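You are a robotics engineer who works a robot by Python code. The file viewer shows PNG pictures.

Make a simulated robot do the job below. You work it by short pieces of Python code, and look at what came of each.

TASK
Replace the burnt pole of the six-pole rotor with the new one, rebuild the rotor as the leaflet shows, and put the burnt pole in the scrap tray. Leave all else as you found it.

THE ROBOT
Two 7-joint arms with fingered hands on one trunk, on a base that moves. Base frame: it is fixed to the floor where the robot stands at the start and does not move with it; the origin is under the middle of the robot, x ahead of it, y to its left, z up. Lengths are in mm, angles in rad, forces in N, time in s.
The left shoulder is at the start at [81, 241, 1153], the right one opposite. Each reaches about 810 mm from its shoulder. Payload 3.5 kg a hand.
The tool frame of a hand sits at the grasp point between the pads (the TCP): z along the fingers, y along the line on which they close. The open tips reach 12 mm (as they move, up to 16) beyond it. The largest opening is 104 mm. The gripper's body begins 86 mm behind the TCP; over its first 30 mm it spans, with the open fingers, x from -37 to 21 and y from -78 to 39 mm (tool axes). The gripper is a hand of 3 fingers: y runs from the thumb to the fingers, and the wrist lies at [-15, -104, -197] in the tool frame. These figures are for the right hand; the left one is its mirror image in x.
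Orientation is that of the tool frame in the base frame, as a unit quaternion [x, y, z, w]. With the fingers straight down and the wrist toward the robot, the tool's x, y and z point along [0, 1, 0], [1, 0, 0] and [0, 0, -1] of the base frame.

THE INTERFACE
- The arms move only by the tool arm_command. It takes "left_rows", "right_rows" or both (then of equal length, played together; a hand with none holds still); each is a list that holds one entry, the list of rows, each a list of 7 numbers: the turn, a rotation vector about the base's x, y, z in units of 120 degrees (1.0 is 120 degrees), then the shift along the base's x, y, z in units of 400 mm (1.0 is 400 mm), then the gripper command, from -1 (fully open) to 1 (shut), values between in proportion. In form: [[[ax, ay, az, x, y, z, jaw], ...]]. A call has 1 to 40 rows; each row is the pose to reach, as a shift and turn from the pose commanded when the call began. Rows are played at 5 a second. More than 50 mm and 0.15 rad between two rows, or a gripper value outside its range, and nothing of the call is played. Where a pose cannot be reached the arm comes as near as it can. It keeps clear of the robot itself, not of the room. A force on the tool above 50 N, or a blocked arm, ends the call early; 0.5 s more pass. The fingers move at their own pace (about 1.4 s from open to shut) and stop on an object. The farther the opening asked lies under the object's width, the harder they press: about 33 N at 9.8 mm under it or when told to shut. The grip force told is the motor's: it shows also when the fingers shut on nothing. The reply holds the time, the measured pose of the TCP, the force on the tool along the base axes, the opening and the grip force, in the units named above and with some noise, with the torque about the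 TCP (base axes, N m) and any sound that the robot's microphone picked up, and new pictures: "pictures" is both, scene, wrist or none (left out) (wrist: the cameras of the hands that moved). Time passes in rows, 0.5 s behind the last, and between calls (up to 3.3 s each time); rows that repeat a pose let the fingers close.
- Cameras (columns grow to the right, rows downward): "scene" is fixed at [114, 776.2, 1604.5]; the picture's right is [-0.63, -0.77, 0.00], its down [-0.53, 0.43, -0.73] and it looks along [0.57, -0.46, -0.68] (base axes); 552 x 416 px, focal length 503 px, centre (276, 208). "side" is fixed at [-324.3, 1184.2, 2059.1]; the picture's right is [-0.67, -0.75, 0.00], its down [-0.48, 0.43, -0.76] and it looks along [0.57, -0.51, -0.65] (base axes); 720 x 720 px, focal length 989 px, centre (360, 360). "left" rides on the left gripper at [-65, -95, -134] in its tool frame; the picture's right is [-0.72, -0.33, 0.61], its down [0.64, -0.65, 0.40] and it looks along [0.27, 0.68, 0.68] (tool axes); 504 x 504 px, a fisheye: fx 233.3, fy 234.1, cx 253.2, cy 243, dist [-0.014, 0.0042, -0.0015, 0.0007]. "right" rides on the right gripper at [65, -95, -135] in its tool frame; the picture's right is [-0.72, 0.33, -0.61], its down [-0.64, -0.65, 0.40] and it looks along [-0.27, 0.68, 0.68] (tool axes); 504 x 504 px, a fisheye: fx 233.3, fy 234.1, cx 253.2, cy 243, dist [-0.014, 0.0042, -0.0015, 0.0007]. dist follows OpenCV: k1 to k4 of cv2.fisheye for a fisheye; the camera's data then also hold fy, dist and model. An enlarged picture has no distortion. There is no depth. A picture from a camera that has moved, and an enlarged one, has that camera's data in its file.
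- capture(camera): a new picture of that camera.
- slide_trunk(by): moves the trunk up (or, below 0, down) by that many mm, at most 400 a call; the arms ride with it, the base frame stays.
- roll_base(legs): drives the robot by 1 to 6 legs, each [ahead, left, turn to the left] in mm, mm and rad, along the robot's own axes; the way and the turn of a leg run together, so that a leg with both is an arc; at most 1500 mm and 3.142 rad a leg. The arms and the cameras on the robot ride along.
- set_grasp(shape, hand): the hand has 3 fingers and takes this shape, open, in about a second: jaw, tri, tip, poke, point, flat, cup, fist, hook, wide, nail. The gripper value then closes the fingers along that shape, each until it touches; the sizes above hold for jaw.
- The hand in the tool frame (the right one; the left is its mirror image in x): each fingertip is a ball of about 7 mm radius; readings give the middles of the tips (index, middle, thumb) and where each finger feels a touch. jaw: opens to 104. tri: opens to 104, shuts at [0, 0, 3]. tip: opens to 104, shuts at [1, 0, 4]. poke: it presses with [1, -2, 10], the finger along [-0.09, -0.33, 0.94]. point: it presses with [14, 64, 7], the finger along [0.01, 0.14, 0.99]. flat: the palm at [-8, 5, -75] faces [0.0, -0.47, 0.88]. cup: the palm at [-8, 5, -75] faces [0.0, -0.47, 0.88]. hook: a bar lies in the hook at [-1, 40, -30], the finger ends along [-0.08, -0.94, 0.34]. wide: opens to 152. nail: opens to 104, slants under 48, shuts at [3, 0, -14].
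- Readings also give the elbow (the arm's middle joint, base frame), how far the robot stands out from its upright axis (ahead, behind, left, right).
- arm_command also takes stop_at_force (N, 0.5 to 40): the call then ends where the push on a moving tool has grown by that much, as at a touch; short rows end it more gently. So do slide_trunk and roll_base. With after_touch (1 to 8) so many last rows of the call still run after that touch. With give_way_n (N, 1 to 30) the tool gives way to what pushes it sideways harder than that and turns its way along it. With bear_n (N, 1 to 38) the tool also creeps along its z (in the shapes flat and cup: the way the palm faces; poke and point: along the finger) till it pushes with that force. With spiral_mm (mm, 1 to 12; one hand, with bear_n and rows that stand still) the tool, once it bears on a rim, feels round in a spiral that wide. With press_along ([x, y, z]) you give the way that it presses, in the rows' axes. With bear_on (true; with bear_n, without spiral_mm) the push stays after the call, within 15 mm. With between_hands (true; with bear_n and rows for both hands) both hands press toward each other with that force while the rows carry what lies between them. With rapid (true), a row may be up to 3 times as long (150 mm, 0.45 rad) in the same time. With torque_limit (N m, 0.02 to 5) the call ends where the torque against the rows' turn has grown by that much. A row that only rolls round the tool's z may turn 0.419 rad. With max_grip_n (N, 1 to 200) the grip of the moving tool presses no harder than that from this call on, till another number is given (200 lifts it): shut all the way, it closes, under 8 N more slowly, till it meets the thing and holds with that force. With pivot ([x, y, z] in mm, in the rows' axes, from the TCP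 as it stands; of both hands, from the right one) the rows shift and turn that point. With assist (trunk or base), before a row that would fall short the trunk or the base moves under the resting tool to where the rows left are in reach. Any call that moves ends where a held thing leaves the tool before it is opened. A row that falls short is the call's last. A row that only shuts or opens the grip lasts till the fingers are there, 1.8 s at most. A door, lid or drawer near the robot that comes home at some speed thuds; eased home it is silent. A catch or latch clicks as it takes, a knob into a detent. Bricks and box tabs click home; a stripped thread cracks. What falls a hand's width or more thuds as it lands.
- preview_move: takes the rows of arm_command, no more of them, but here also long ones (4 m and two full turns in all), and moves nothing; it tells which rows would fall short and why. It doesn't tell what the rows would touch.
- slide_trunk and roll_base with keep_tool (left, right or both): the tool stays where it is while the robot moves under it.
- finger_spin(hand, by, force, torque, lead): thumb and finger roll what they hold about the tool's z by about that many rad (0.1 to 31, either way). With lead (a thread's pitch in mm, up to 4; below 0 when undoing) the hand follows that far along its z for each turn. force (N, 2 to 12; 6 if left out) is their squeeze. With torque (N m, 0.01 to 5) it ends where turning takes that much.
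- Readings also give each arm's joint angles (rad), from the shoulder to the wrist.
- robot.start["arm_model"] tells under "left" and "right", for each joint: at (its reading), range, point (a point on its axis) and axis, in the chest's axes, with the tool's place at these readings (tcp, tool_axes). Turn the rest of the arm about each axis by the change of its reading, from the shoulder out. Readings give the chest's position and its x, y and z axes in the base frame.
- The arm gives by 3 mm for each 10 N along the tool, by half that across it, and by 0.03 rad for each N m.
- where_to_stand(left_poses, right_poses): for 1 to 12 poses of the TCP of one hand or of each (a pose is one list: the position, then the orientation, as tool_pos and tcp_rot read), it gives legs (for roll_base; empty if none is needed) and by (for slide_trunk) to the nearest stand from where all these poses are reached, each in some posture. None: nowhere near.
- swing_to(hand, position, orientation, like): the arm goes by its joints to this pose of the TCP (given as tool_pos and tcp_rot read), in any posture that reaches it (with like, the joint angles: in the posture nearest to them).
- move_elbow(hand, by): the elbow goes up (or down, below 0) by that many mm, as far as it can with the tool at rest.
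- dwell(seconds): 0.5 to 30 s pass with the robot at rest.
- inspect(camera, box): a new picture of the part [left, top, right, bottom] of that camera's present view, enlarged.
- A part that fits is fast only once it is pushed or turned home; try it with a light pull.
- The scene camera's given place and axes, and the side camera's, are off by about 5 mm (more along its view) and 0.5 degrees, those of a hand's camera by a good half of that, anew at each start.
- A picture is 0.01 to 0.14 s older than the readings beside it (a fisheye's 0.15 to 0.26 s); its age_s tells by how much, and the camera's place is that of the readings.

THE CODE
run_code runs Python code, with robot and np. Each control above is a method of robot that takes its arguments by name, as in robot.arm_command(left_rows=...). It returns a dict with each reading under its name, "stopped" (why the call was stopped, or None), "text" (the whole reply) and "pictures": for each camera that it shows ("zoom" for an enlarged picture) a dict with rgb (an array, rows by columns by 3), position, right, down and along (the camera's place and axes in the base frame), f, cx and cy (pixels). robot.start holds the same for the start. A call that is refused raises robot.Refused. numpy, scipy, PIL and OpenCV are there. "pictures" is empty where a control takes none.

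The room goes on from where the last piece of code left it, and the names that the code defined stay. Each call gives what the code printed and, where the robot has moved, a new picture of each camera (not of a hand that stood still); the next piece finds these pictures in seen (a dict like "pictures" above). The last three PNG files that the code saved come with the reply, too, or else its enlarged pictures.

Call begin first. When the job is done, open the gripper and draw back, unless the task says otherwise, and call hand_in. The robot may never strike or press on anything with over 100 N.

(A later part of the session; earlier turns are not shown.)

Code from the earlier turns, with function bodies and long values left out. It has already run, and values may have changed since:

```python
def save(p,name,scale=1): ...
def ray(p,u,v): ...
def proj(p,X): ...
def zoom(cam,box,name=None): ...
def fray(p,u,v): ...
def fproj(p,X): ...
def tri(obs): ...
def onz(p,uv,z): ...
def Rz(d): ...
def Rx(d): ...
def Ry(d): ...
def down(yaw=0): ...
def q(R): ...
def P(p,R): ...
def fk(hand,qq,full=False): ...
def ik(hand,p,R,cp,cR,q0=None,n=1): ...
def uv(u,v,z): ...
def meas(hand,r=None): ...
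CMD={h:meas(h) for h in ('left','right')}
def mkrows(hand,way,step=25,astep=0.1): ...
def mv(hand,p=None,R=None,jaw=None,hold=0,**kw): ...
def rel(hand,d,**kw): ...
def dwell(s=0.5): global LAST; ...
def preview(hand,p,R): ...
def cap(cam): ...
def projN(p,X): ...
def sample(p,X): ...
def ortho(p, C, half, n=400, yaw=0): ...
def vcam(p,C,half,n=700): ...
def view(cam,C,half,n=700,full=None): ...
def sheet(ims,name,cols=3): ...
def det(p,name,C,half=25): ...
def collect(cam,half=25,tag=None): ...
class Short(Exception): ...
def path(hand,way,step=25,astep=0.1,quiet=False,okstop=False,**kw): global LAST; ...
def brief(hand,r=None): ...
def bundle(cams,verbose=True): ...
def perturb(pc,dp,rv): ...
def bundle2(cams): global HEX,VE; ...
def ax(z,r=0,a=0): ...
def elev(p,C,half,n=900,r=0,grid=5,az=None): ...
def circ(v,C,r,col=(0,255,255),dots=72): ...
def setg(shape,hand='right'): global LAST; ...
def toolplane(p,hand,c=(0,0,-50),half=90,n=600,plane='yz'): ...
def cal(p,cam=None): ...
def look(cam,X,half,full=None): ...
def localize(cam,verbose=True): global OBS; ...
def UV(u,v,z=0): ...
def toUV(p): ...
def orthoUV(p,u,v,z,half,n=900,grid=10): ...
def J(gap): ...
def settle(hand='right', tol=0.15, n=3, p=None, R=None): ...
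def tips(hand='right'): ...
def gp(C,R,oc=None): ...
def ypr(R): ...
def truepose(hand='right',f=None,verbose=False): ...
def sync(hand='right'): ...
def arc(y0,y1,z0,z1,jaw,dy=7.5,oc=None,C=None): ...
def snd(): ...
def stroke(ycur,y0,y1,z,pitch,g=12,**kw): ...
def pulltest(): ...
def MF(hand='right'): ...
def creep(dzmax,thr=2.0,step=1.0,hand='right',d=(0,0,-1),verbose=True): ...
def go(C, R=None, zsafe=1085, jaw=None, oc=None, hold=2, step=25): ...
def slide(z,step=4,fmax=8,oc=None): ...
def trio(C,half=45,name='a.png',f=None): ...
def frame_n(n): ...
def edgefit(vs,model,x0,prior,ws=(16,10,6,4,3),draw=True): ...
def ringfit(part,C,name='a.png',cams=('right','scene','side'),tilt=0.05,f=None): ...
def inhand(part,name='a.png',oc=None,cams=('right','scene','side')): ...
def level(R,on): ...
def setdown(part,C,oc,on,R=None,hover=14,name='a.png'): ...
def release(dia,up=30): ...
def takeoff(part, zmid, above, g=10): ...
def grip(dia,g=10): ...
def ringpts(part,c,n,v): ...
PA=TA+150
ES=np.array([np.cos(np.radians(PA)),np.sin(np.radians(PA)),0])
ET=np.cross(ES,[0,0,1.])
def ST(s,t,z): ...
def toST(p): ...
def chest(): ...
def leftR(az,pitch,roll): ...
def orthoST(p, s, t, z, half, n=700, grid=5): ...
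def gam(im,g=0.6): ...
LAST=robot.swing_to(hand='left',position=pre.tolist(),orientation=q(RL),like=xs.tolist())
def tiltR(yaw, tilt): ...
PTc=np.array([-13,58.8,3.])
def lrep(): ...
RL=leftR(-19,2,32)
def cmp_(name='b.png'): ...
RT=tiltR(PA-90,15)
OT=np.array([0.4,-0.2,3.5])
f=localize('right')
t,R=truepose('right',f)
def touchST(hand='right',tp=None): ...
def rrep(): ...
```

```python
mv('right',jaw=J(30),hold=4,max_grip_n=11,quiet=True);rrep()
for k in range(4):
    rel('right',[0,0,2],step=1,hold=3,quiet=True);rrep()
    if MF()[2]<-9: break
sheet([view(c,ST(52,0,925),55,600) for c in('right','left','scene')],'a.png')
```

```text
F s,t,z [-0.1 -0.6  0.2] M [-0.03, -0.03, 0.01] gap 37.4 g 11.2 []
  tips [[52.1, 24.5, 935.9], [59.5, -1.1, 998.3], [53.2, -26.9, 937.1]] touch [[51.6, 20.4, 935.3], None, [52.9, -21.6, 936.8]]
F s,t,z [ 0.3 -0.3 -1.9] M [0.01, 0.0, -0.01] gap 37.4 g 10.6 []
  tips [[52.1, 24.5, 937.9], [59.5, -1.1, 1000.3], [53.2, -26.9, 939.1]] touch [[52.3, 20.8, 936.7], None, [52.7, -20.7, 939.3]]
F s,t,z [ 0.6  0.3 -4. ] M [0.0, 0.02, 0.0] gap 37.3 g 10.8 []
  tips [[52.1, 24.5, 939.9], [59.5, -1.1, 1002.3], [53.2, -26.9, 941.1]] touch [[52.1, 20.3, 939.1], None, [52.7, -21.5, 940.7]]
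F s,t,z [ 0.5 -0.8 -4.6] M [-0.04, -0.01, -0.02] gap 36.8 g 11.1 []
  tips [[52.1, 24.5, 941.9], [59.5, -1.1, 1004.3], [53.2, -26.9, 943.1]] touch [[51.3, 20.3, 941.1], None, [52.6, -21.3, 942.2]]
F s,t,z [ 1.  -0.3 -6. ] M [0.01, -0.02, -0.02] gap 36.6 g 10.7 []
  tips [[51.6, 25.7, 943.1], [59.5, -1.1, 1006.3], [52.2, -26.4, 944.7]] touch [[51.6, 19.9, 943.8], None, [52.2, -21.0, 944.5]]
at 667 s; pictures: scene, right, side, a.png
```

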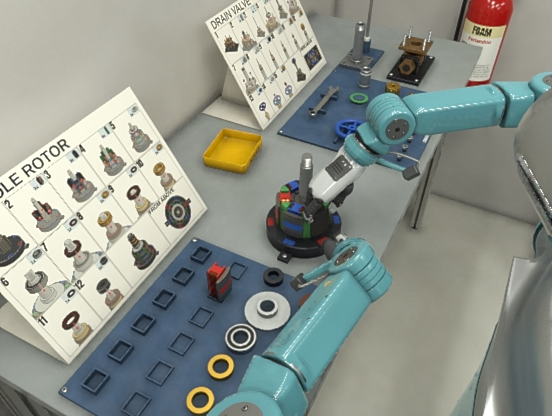

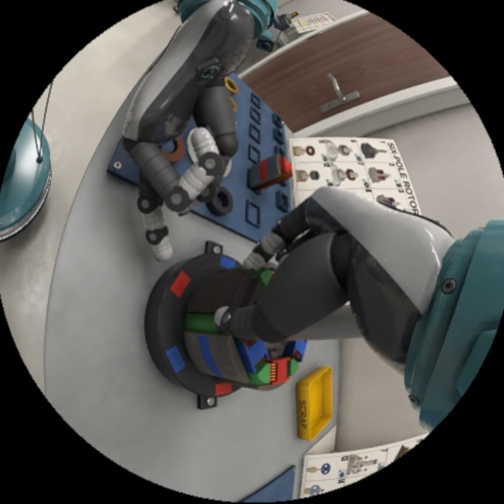

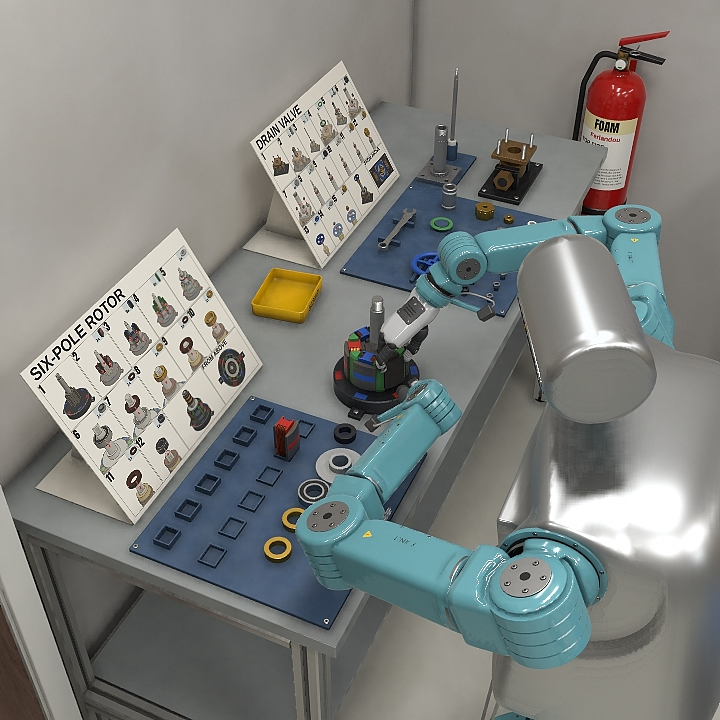

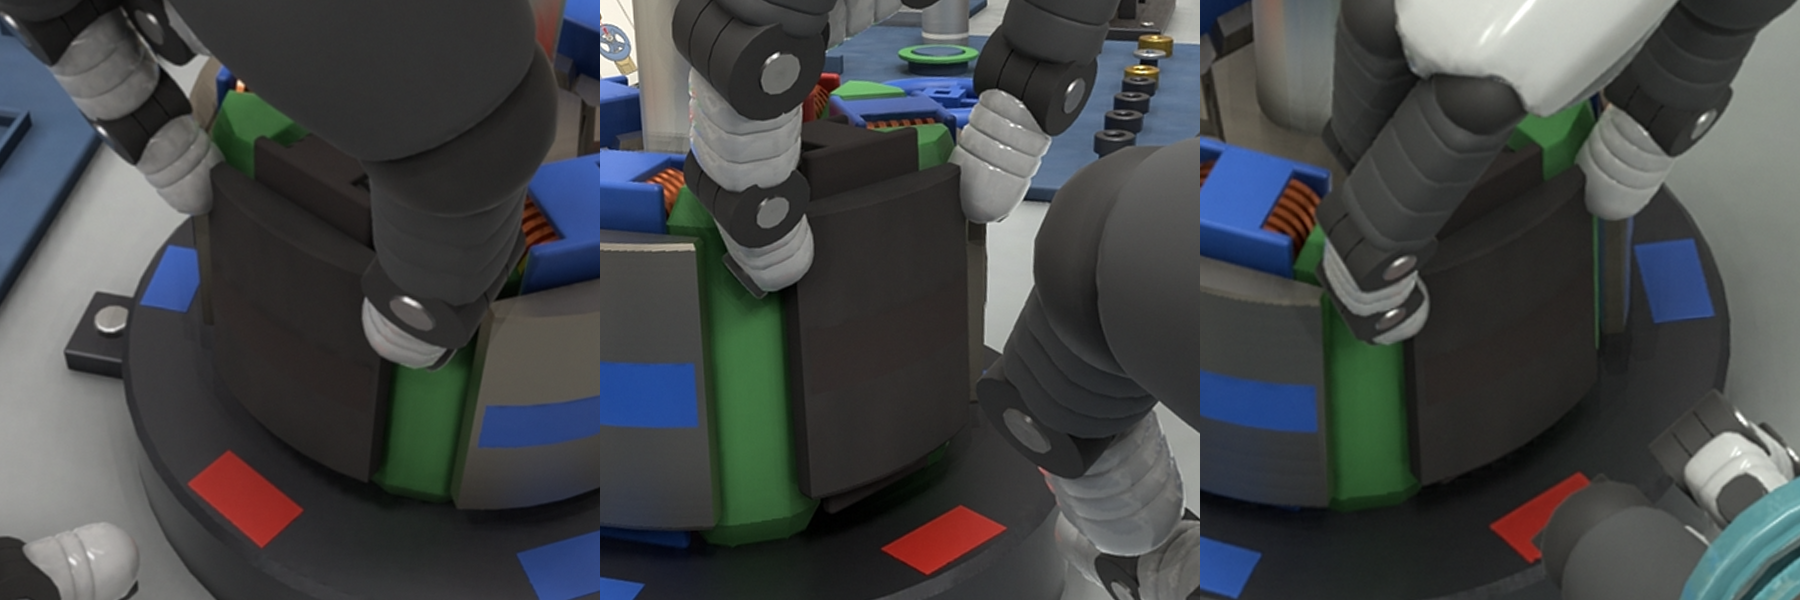

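```python
mv('right',jaw=J(28),hold=3,max_grip_n=13,quiet=True)
rel('right',ES*1.0,hold=3,quiet=True);rrep()
for k in range(3):
    rel('right',[0,0,2],step=1,hold=3,quiet=True);rrep()
    if MF()[2]<-9: break
sheet([view(c,ST(52,0,925),55,600) for c in('right','left','scene')],'a.png')
```

```text
F s,t,z [-0.5  0.4 -6.2] M [0.04, 0.03, 0.01] gap 35.5 g 12.8 []
  tips [[52.1, 26.1, 943.2], [60.5, -1.1, 1006.3], [53.0, -26.0, 945.0]] touch [[52.6, 20.9, 943.5], None, [52.9, -21.1, 943.9]]
F s,t,z [-1.5  0.7 -5.8] M [0.02, -0.01, -0.01] gap 35.5 g 13.0 []
  tips [[52.1, 26.1, 945.2], [60.5, -1.1, 1008.3], [53.3, -26.2, 946.9]] touch [[52.6, 20.6, 944.6], None, [52.4, -21.4, 946.1]]
F s,t,z [-1.  -0.3 -6.7] M [-0.01, -0.03, -0.01] gap 35.5 g 13.1 []
  tips [[52.9, 24.6, 947.4], [60.5, -1.1, 1010.3], [53.3, -26.2, 948.9]] touch [[53.0, 20.3, 947.3], None, [52.5, -21.3, 948.9]]
F s,t,z [-1.1 -0.4 -6.2] M [0.0, -0.01, -0.02] gap 35.5 g 13.2 []
  tips [[52.9, 24.6, 949.4], [60.5, -1.1, 1012.3], [53.3, -26.2, 950.9]] touch [[52.6, 20.7, 948.7], None, [52.5, -21.4, 951.2]]
at 672 s; pictures: scene, right, side, a.png
```

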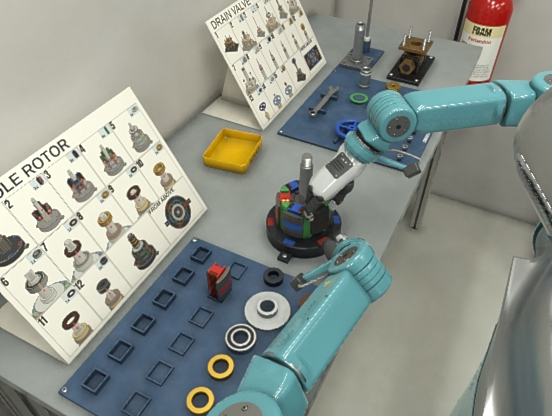

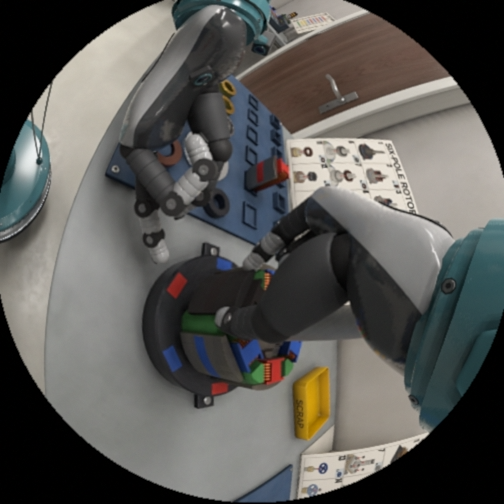

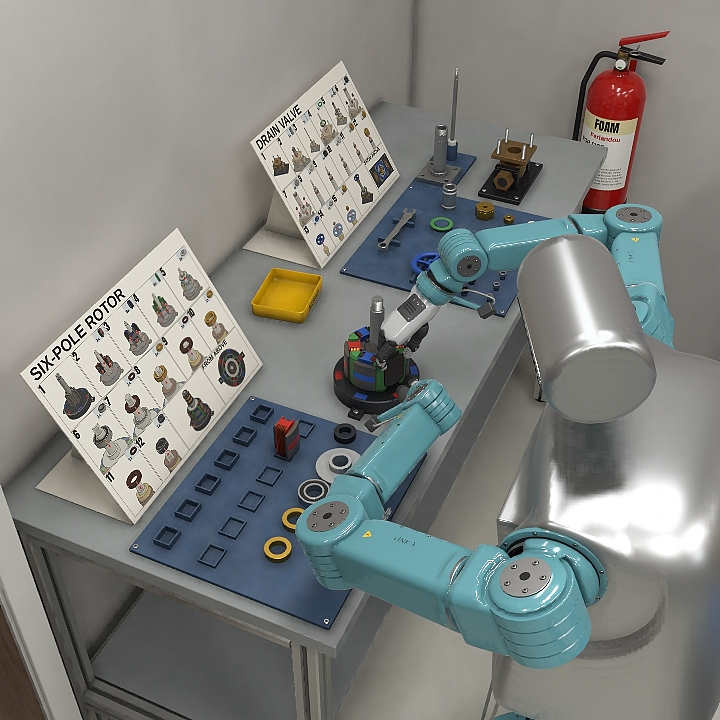

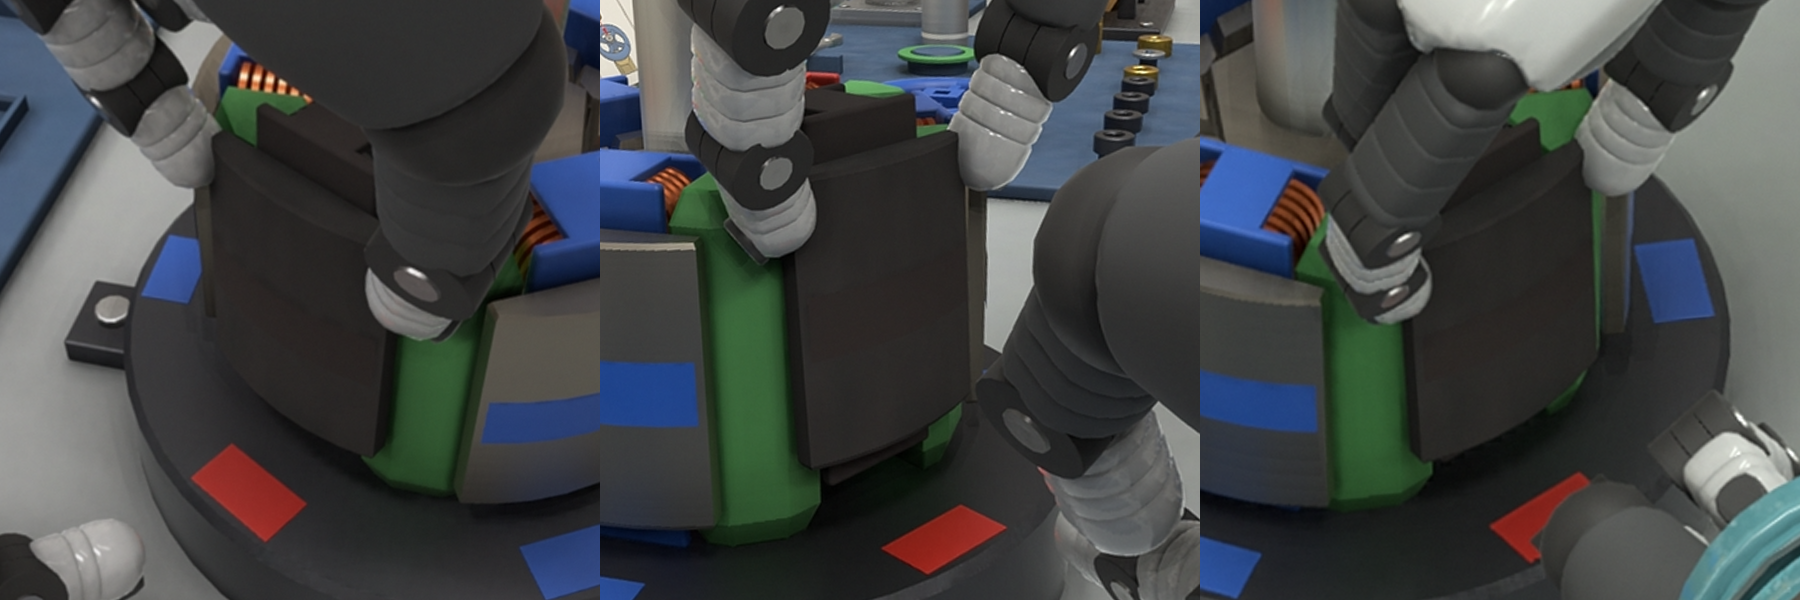

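```python
for k in range(4):
    rel('right',[0,0,2],step=1,hold=3,quiet=True);rrep()
    if MF()[2]<-9: raise Short('tight')
PTc=np.array([-13,62.5,0.])
mv('left',ST(72,0,893)-RL@PTc,step=6,hold=3,stop_at_force=3,quiet=True);lrep()
sheet([view(c,ST(55,0,925),55,600) for c in('right','left','scene')],'a.png')
```

```text
F s,t,z [-1.7 -0.2 -5.4] M [-0.01, 0.0, 0.0] gap 35.5 g 12.9 []
  tips [[52.9, 24.6, 951.4], [60.5, -1.1, 1014.3], [53.3, -26.2, 952.9]] touch [[51.6, 20.3, 951.5], None, [52.3, -21.3, 952.7]]
F s,t,z [-1.5 -0.  -6.8] M [-0.02, -0.02, 0.02] gap 35.5 g 12.9 []
  tips [[52.9, 24.6, 953.4], [60.5, -1.1, 1016.3], [53.3, -26.2, 954.9]] touch [[53.7, 21.2, 953.5], None, [52.4, -21.0, 954.1]]
F s,t,z [-2.1 -0.  -5. ] M [-0.01, 0.01, 0.01] gap 35.5 g 13.3 []
  tips [[52.9, 24.6, 955.4], [60.5, -1.1, 1018.3], [53.3, -26.2, 956.9]] touch [[53.5, 21.3, 954.7], None, [51.7, -21.4, 955.4]]
F s,t,z [-1.5  0.2 -6.4] M [0.03, -0.01, 0.04] gap 35.5 g 13.2 []
  tips [[52.9, 24.6, 957.4], [60.5, -1.1, 1020.3], [53.3, -26.2, 958.9]] touch [[52.9, 21.4, 957.4], None, [52.5, -20.9, 958.4]]
[ 72.   0. 893.] [ 71.6  -0.1 892.2] Fs,t,z [ 0.4  0.2 -0.2] [-13.4, 62.9, -0.3] None []
at 678 s; pictures: scene, right, left, side, a.png
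```

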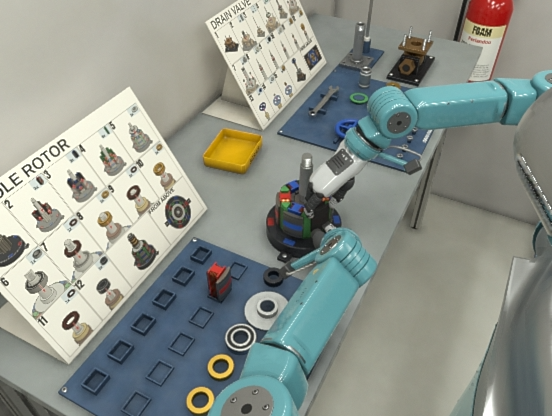

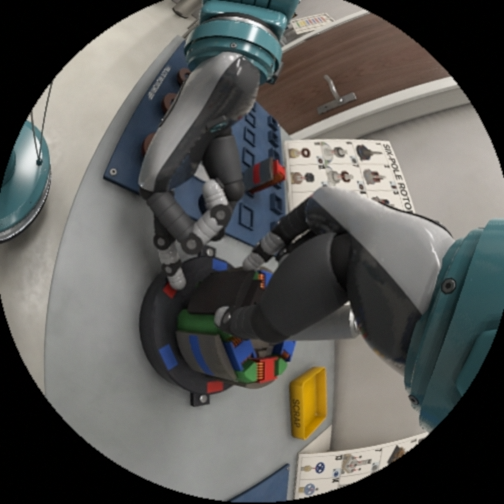

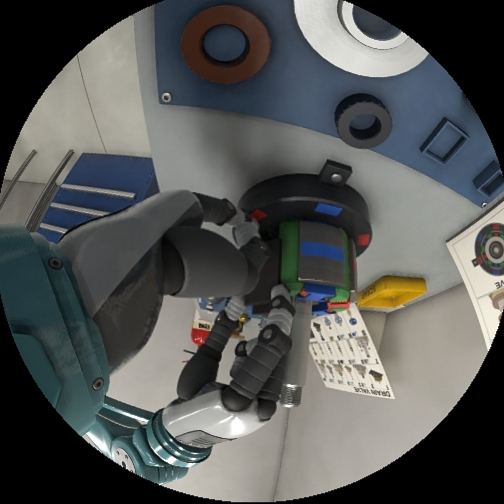

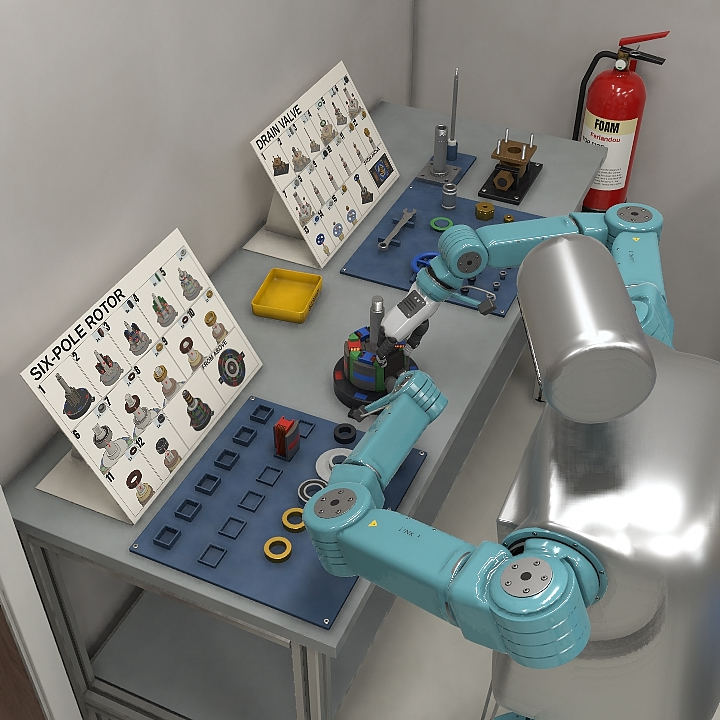

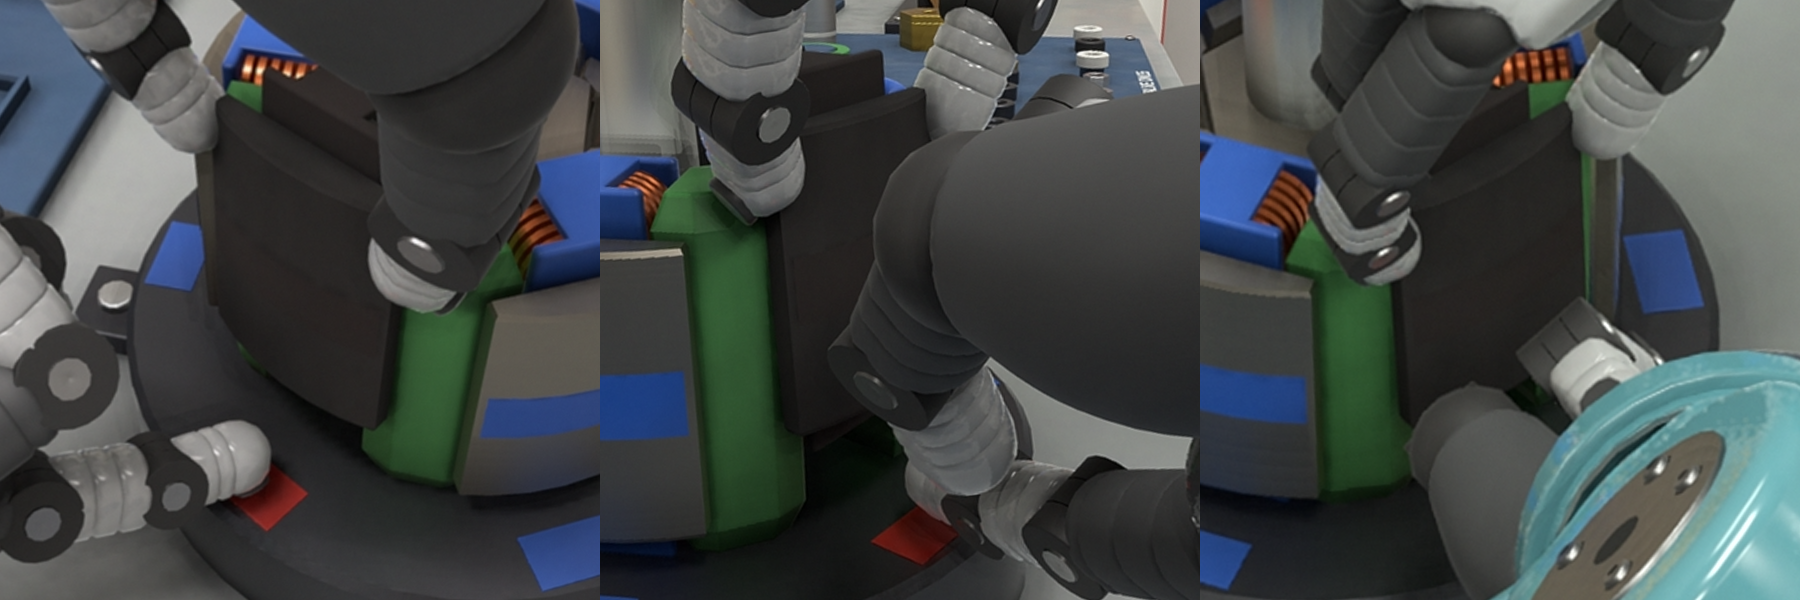

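```python
for k in range(5):
    rel('right',[0,0,2],step=1,hold=3,quiet=True);rrep()
    if MF()[2]<-9: raise Short('tight')
RL=leftR(-13,3,34)
mv('left',ST(70,0,896)-RL@PTc,RL,hold=2,quiet=True)
for k in range(11):
    rel('left',-ES*2,hold=3,quiet=True);lrep()
    if np.linalg.norm(MF('left'))>1.3: break
sheet([view(c,ST(55,0,930),60,600) for c in('right','left','scene')],'a.png')
```

```text
F s,t,z [ 2.8 -0.4 -4.6] M [0.01, 0.05, 0.02] gap 30.4 g 11.3 []
  tips [[53.8, 19.8, 959.8], [60.5, -1.1, 1022.3], [56.7, -21.0, 961.2]] touch [[48.6, 18.3, 956.2], None, [49.2, -21.1, 955.6]]
F s,t,z [ 3.9 -0.4 -1.8] M [0.04, 0.04, 0.01] gap 29.7 g 8.4 []
  tips [[53.8, 19.8, 961.8], [60.4, -2.5, 1024.0], [56.3, -21.6, 961.9]] touch [[47.9, 19.2, 956.7], None, [48.8, -20.9, 956.9]]
t683.5 right p[596.  274.1 969.1] ypr[ 83.5   0.3 -14.9] F[0.3, 1.0, 0.0] mF[-2.57, 0.28, -2.46] M[0.02, 0.01, 0.01] gap29.8 grip0.0 stop:stopped in row 5 (right hand): the held thing left the tool; the commanded pose is now the measured one
    stopped in row 5 (right hand): the held thing left the tool; the commanded pose is now the measured one
Traceback (most recent call last):
  File "code67", line 3, in <module>
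    rel('right',[0,0,2],step=1,hold=3,quiet=True);rrep()
    ~~~^^^^^^^^^^^^^^^^^^^^^^^^^^^^^^^^^^^^^^^^^^
  File "code10", line 38, in rel
    def rel(hand,d,**kw): return mv(hand,CMD[hand][0]+np.array(d,float),**kw)
                                 ~~^^^^^^^^^^^^^^^^^^^^^^^^^^^^^^^^^^^^^^^^^^
  File "code10", line 37, in mv
    return path(hand,[(p,R,j)]+([(p,R,j,hold)] if hold else []),**kw)
  File "code14", line 11, in path
    if short or (r['stopped'] and not okstop and 'stop_at_force' not in kw and 'torque_limit' not in kw and 'spiral_mm' not in kw): raise Short(str(r['stopped']))
                                                                                                                                    ^^^^^^^^^^^^^^^^^^^^^^^^^^^^^^
Short: stopped in row 5 (right hand): the held thing left the tool; the commanded pose is now the measured one
at 684 s; pictures: scene, right, side
```

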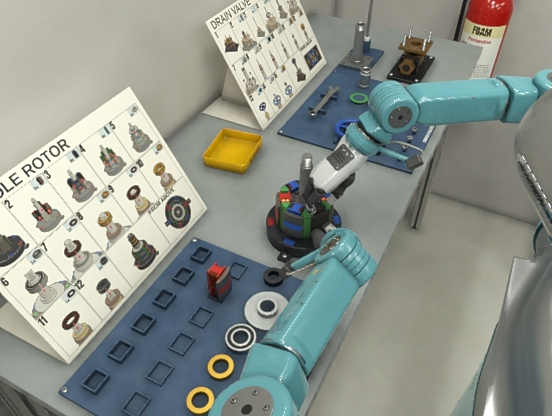

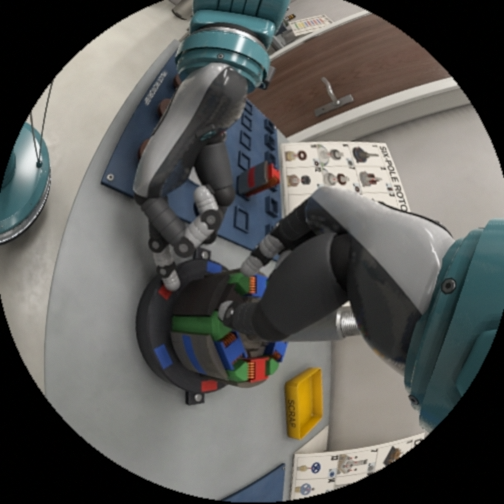

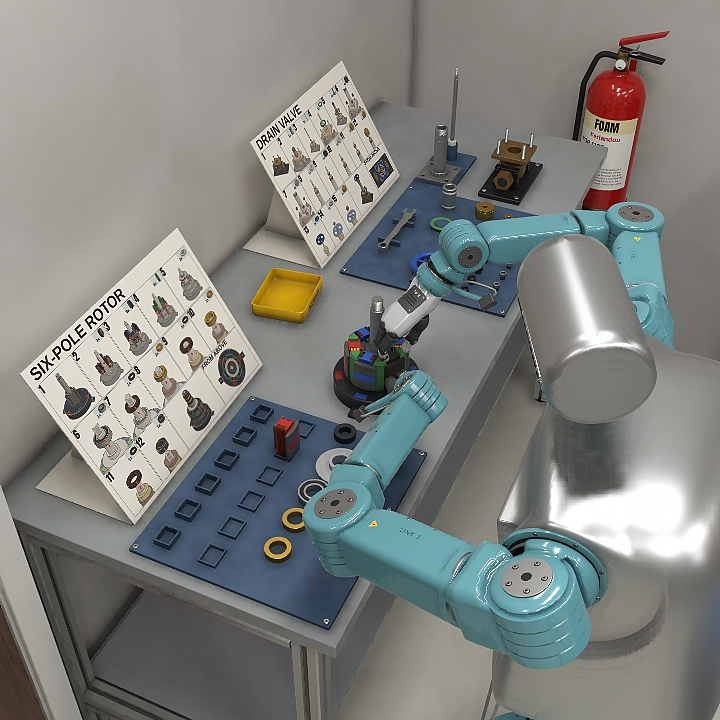

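```python
mv('right',jaw=J(52),hold=5,quiet=True);rel('right',[0,0,6],hold=3,quiet=True);sync();rrep()
sheet([view(c,ST(50,0,925),55,600) for c in('right','left','scene')],'a.png');cmp_()
```

```text
sync [0.86 2.18 0.15] [ 0.06 -0.12 -0.09]
F s,t,z [0.3 0.  0.3] M [0.0, 0.02, 0.0] gap 50.6 g 0.0 []
  tips [[52.9, 33.9, 971.3], [57.0, -3.2, 1023.1], [52.8, -32.7, 972.3]] touch []
at 687 s; pictures: scene, right, side, a.png, b.png
```

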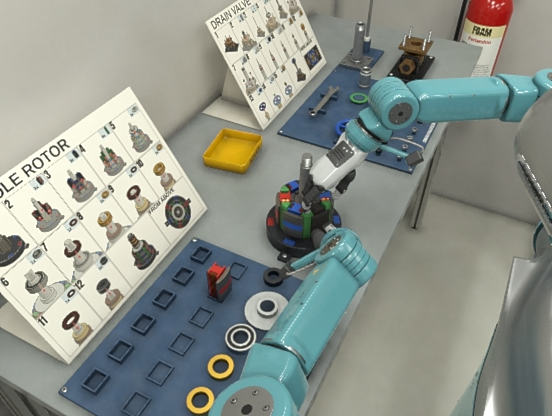

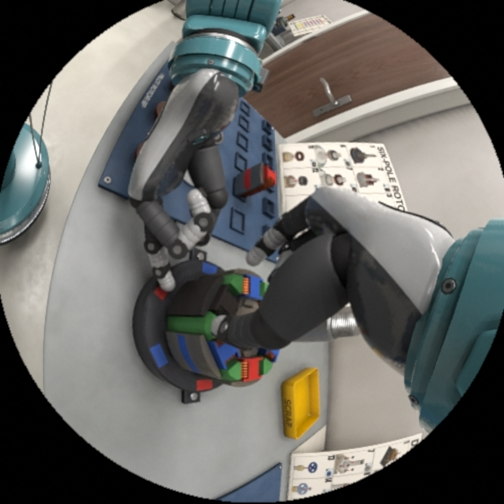

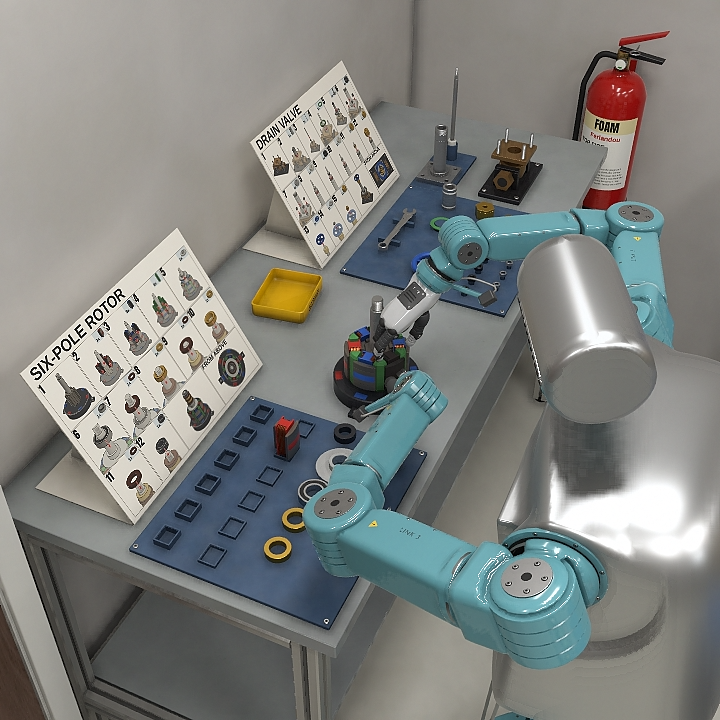

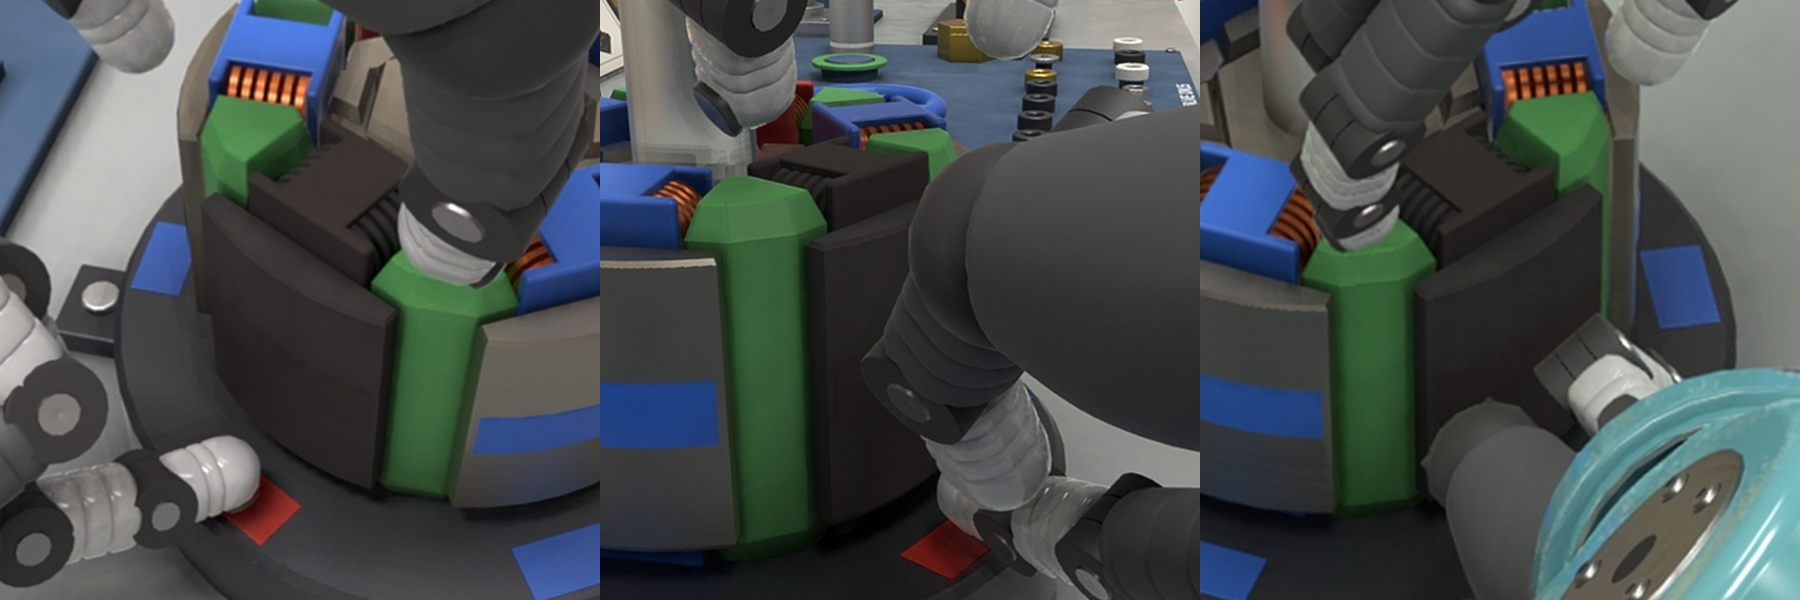

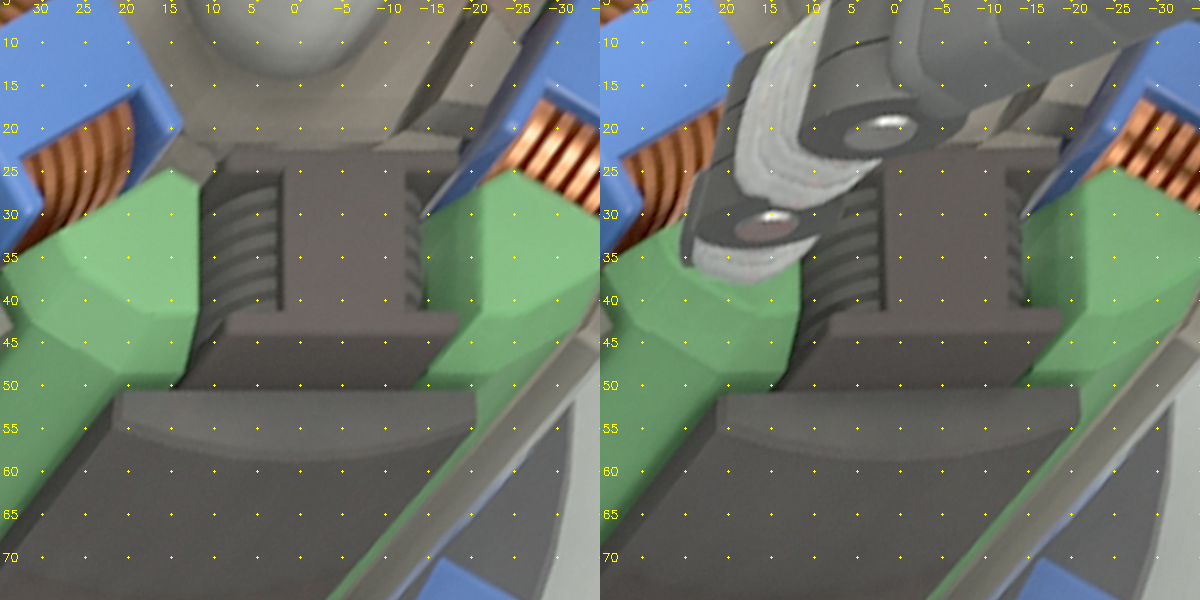

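```python
RL=leftR(-15,3,34);mv('left',ST(74,0,890.5)-RL@PTc,RL,hold=1,quiet=True)
mv('right',gp(ST(52,0,950),RT,OT),RT,step=6,hold=3,quiet=True);sync()
mv('right',gp(ST(52,0,932),RT,OT),RT,step=3,hold=3,stop_at_force=3,quiet=True);CMD['right']=truepose('right');print(toST(CMD['right'][0]+CMD['right'][1]@OT));rrep()
for g in (42,36,30):
    mv('right',jaw=J(g),hold=5,max_grip_n=11,quiet=True);rrep()
sheet([view(c,ST(50,0,925),55,600) for c in('right','left','scene')],'a.png')
```

```text
sync [-0.92  0.16  0.24] [ 0.15 -0.15  0.04]
[ 52.042  -0.379 932.174]
F s,t,z [ 0.2 -0.1  0.1] M [0.01, -0.01, 0.01] gap 50.5 g 0.1 []
  tips [[51.8, 32.5, 931.7], [55.7, -4.5, 983.6], [51.6, -34.1, 932.8]] touch []
F s,t,z [ 0.2 -0.4 -0.1] M [0.0, 0.0, 0.0] gap 41.7 g 0.1 []
  tips [[51.1, 28.1, 931.9], [55.9, -3.5, 984.8], [51.8, -29.7, 932.9]] touch []
F s,t,z [-0.2 -0.3  0.4] M [-0.04, -0.02, -0.01] gap 36.7 g 4.1 []
  tips [[52.4, 25.8, 931.1], [58.0, -2.2, 995.2], [52.0, -26.9, 933.2]] touch [[52.4, 20.7, 931.6], None, [51.7, -22.1, 932.9]]
F s,t,z [ 0.  -0.4  0.8] M [0.0, -0.01, -0.04] gap 38.5 g 11.2 []
  tips [[51.9, 25.4, 931.7], [58.0, -2.2, 995.2], [52.0, -26.9, 933.2]] touch [[52.9, 20.6, 931.1], None, [52.4, -22.3, 932.3]]
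at 696 s; pictures: scene, right, left, side, a.png
```

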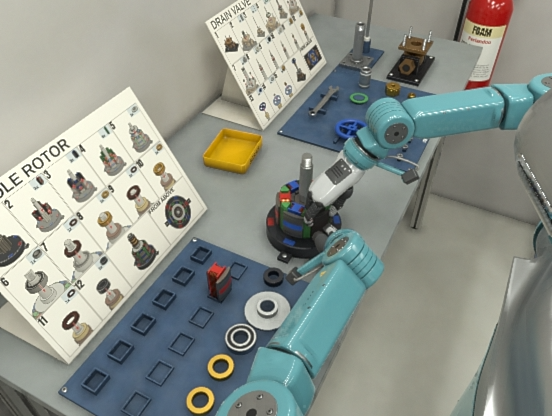

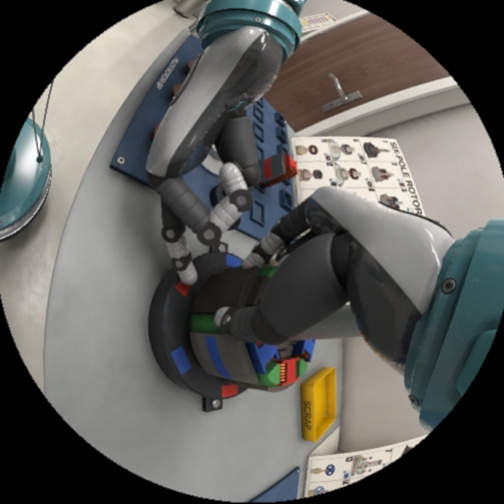

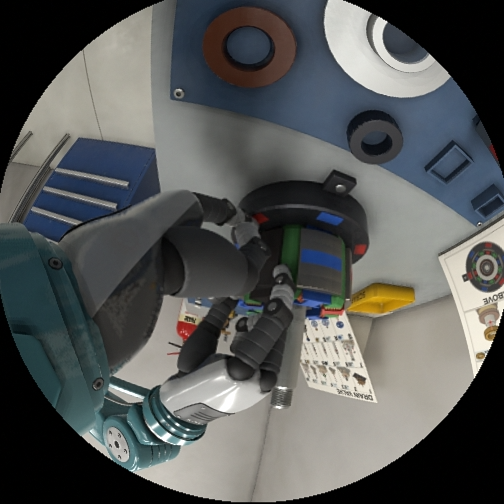

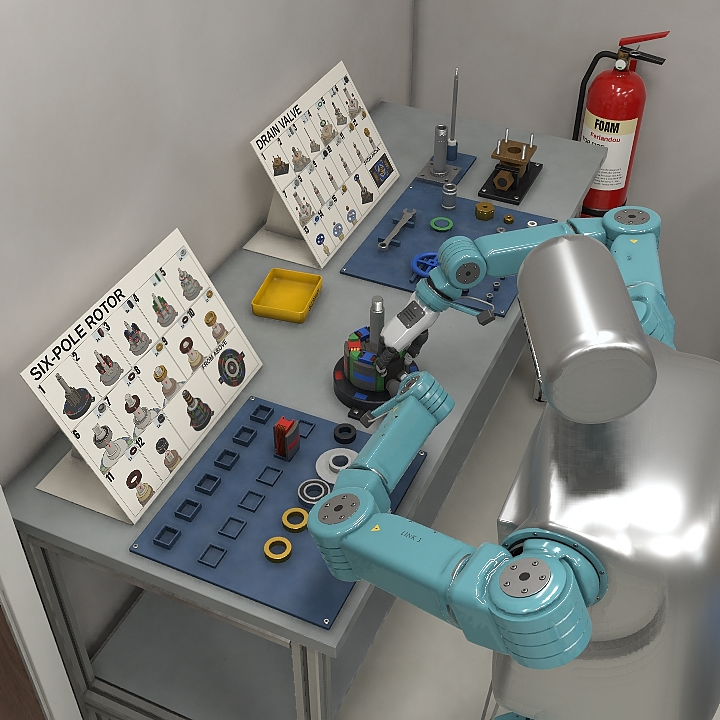

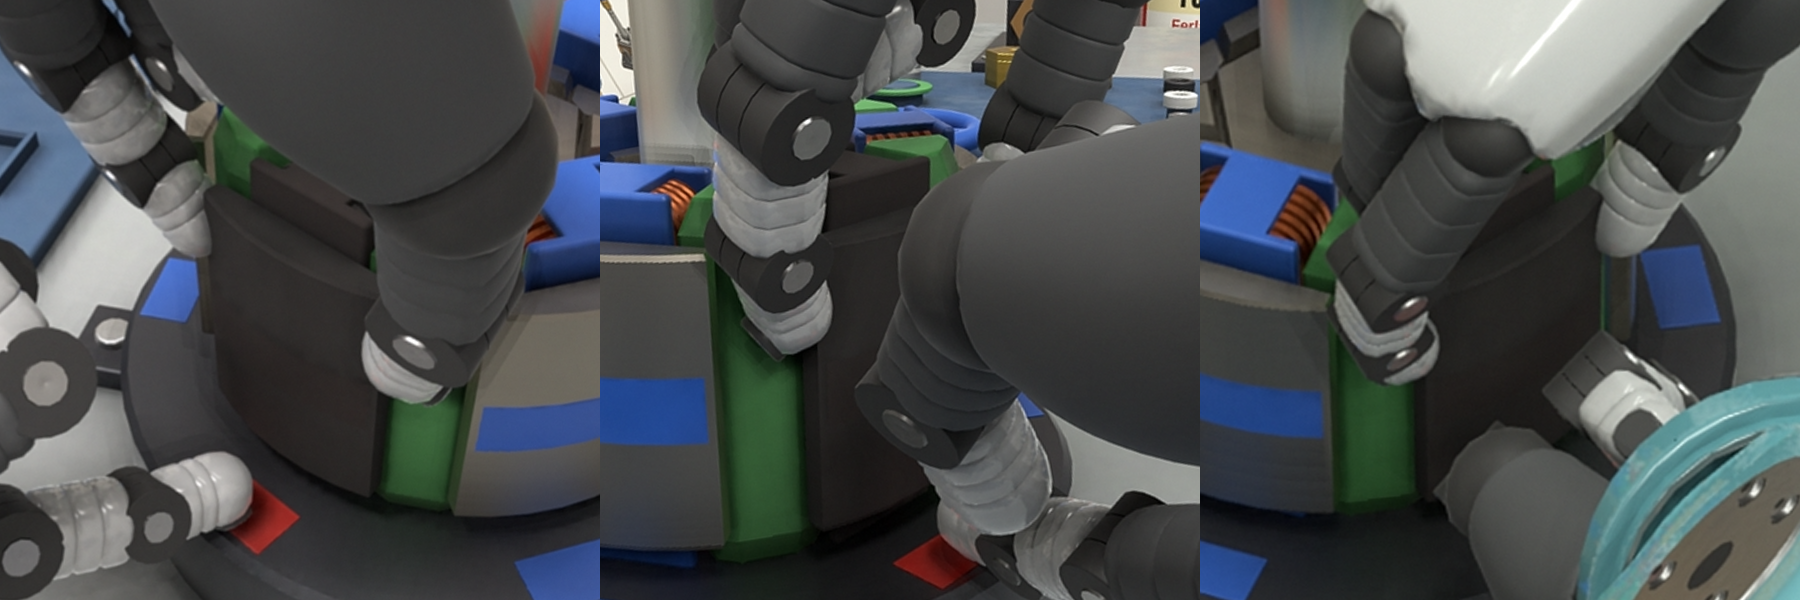

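```python
for k in range(4):
    rel('right',[0,0,5],step=1,hold=2,quiet=True);rrep()
    if MF()[2]<-9.5: raise Short('tight')
mv('left',ST(58,0,890)-RL@PTc,step=3,hold=3,stop_at_force=3,quiet=True);lrep()
for k in range(6):
    rel('left',-ES*2,hold=3,quiet=True);lrep()
    if np.linalg.norm(MF('left'))>1.5: break
rrep()
sheet([view(c,ST(55,0,925),60,600) for c in('right','left','scene')],'a.png')
```

```text
F s,t,z [ 0.4  0.6 -6.3] M [0.03, -0.01, -0.02] gap 37.9 g 11.2 []
  tips [[52.0, 24.7, 935.9], [58.0, -2.2, 1000.2], [53.2, -27.2, 937.9]] touch [[51.8, 21.0, 936.6], None, [53.5, -21.5, 936.9]]
F s,t,z [-0.3 -0.8 -8.7] M [-0.01, -0.01, 0.01] gap 37.8 g 11.8 []
  tips [[52.0, 24.7, 940.9], [58.0, -2.2, 1005.2], [53.2, -27.2, 942.9]] touch [[52.9, 21.6, 941.6], None, [53.9, -22.2, 942.0]]
F s,t,z [-1.1 -0.  -8.8] M [-0.01, 0.01, -0.03] gap 37.1 g 10.4 []
  tips [[52.0, 24.7, 945.9], [58.0, -2.2, 1010.2], [53.2, -27.2, 947.9]] touch [[53.0, 21.2, 946.6], None, [52.5, -21.2, 948.1]]
F s,t,z [-1.5  0.5 -9.4] M [0.03, 0.01, 0.02] gap 37.0 g 10.9 []
  tips [[52.0, 24.7, 950.9], [58.0, -2.2, 1015.2], [53.2, -27.2, 952.9]] touch [[52.3, 22.2, 951.6], None, [53.4, -20.9, 952.5]]
[ 58.  -0. 890.] [ 55.9  -0.  890.2] Fs,t,z [ 0.4  0.1 -0.4] [-13.4, 62.7, 0.2] None []
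[ 56.  -0. 890.] [ 54.8   0.2 889.9] Fs,t,z [ 0.1 -0.2 -0.4] [-14.0, 62.8, 0.3] None []
[ 54.  -0. 890.] [ 52.5  -0.4 887.3] Fs,t,z [ 0.5  0.2 -0.9] [-14.0, 62.8, 0.3] [[-11.6, 58.4, 2.3], None, None] []
[ 52.  -0. 890.] [ 51.6  -0.1 888.4] Fs,t,z [ 0.8  0.3 -1.5] [-14.0, 62.8, 0.3] [[-11.0, 59.1, 0.1], None, None] []
F s,t,z [-0.8 -0.1 -3.5] M [-0.05, 0.01, 0.01] gap 37.1 g 10.4 []
  tips [[52.0, 24.7, 950.9], [58.0, -2.2, 1015.2], [51.8, -28.3, 953.3]] touch [[52.6, 21.4, 951.5], None, [51.5, -21.3, 952.7]]
at 708 s; pictures: scene, right, left, side, a.png
```

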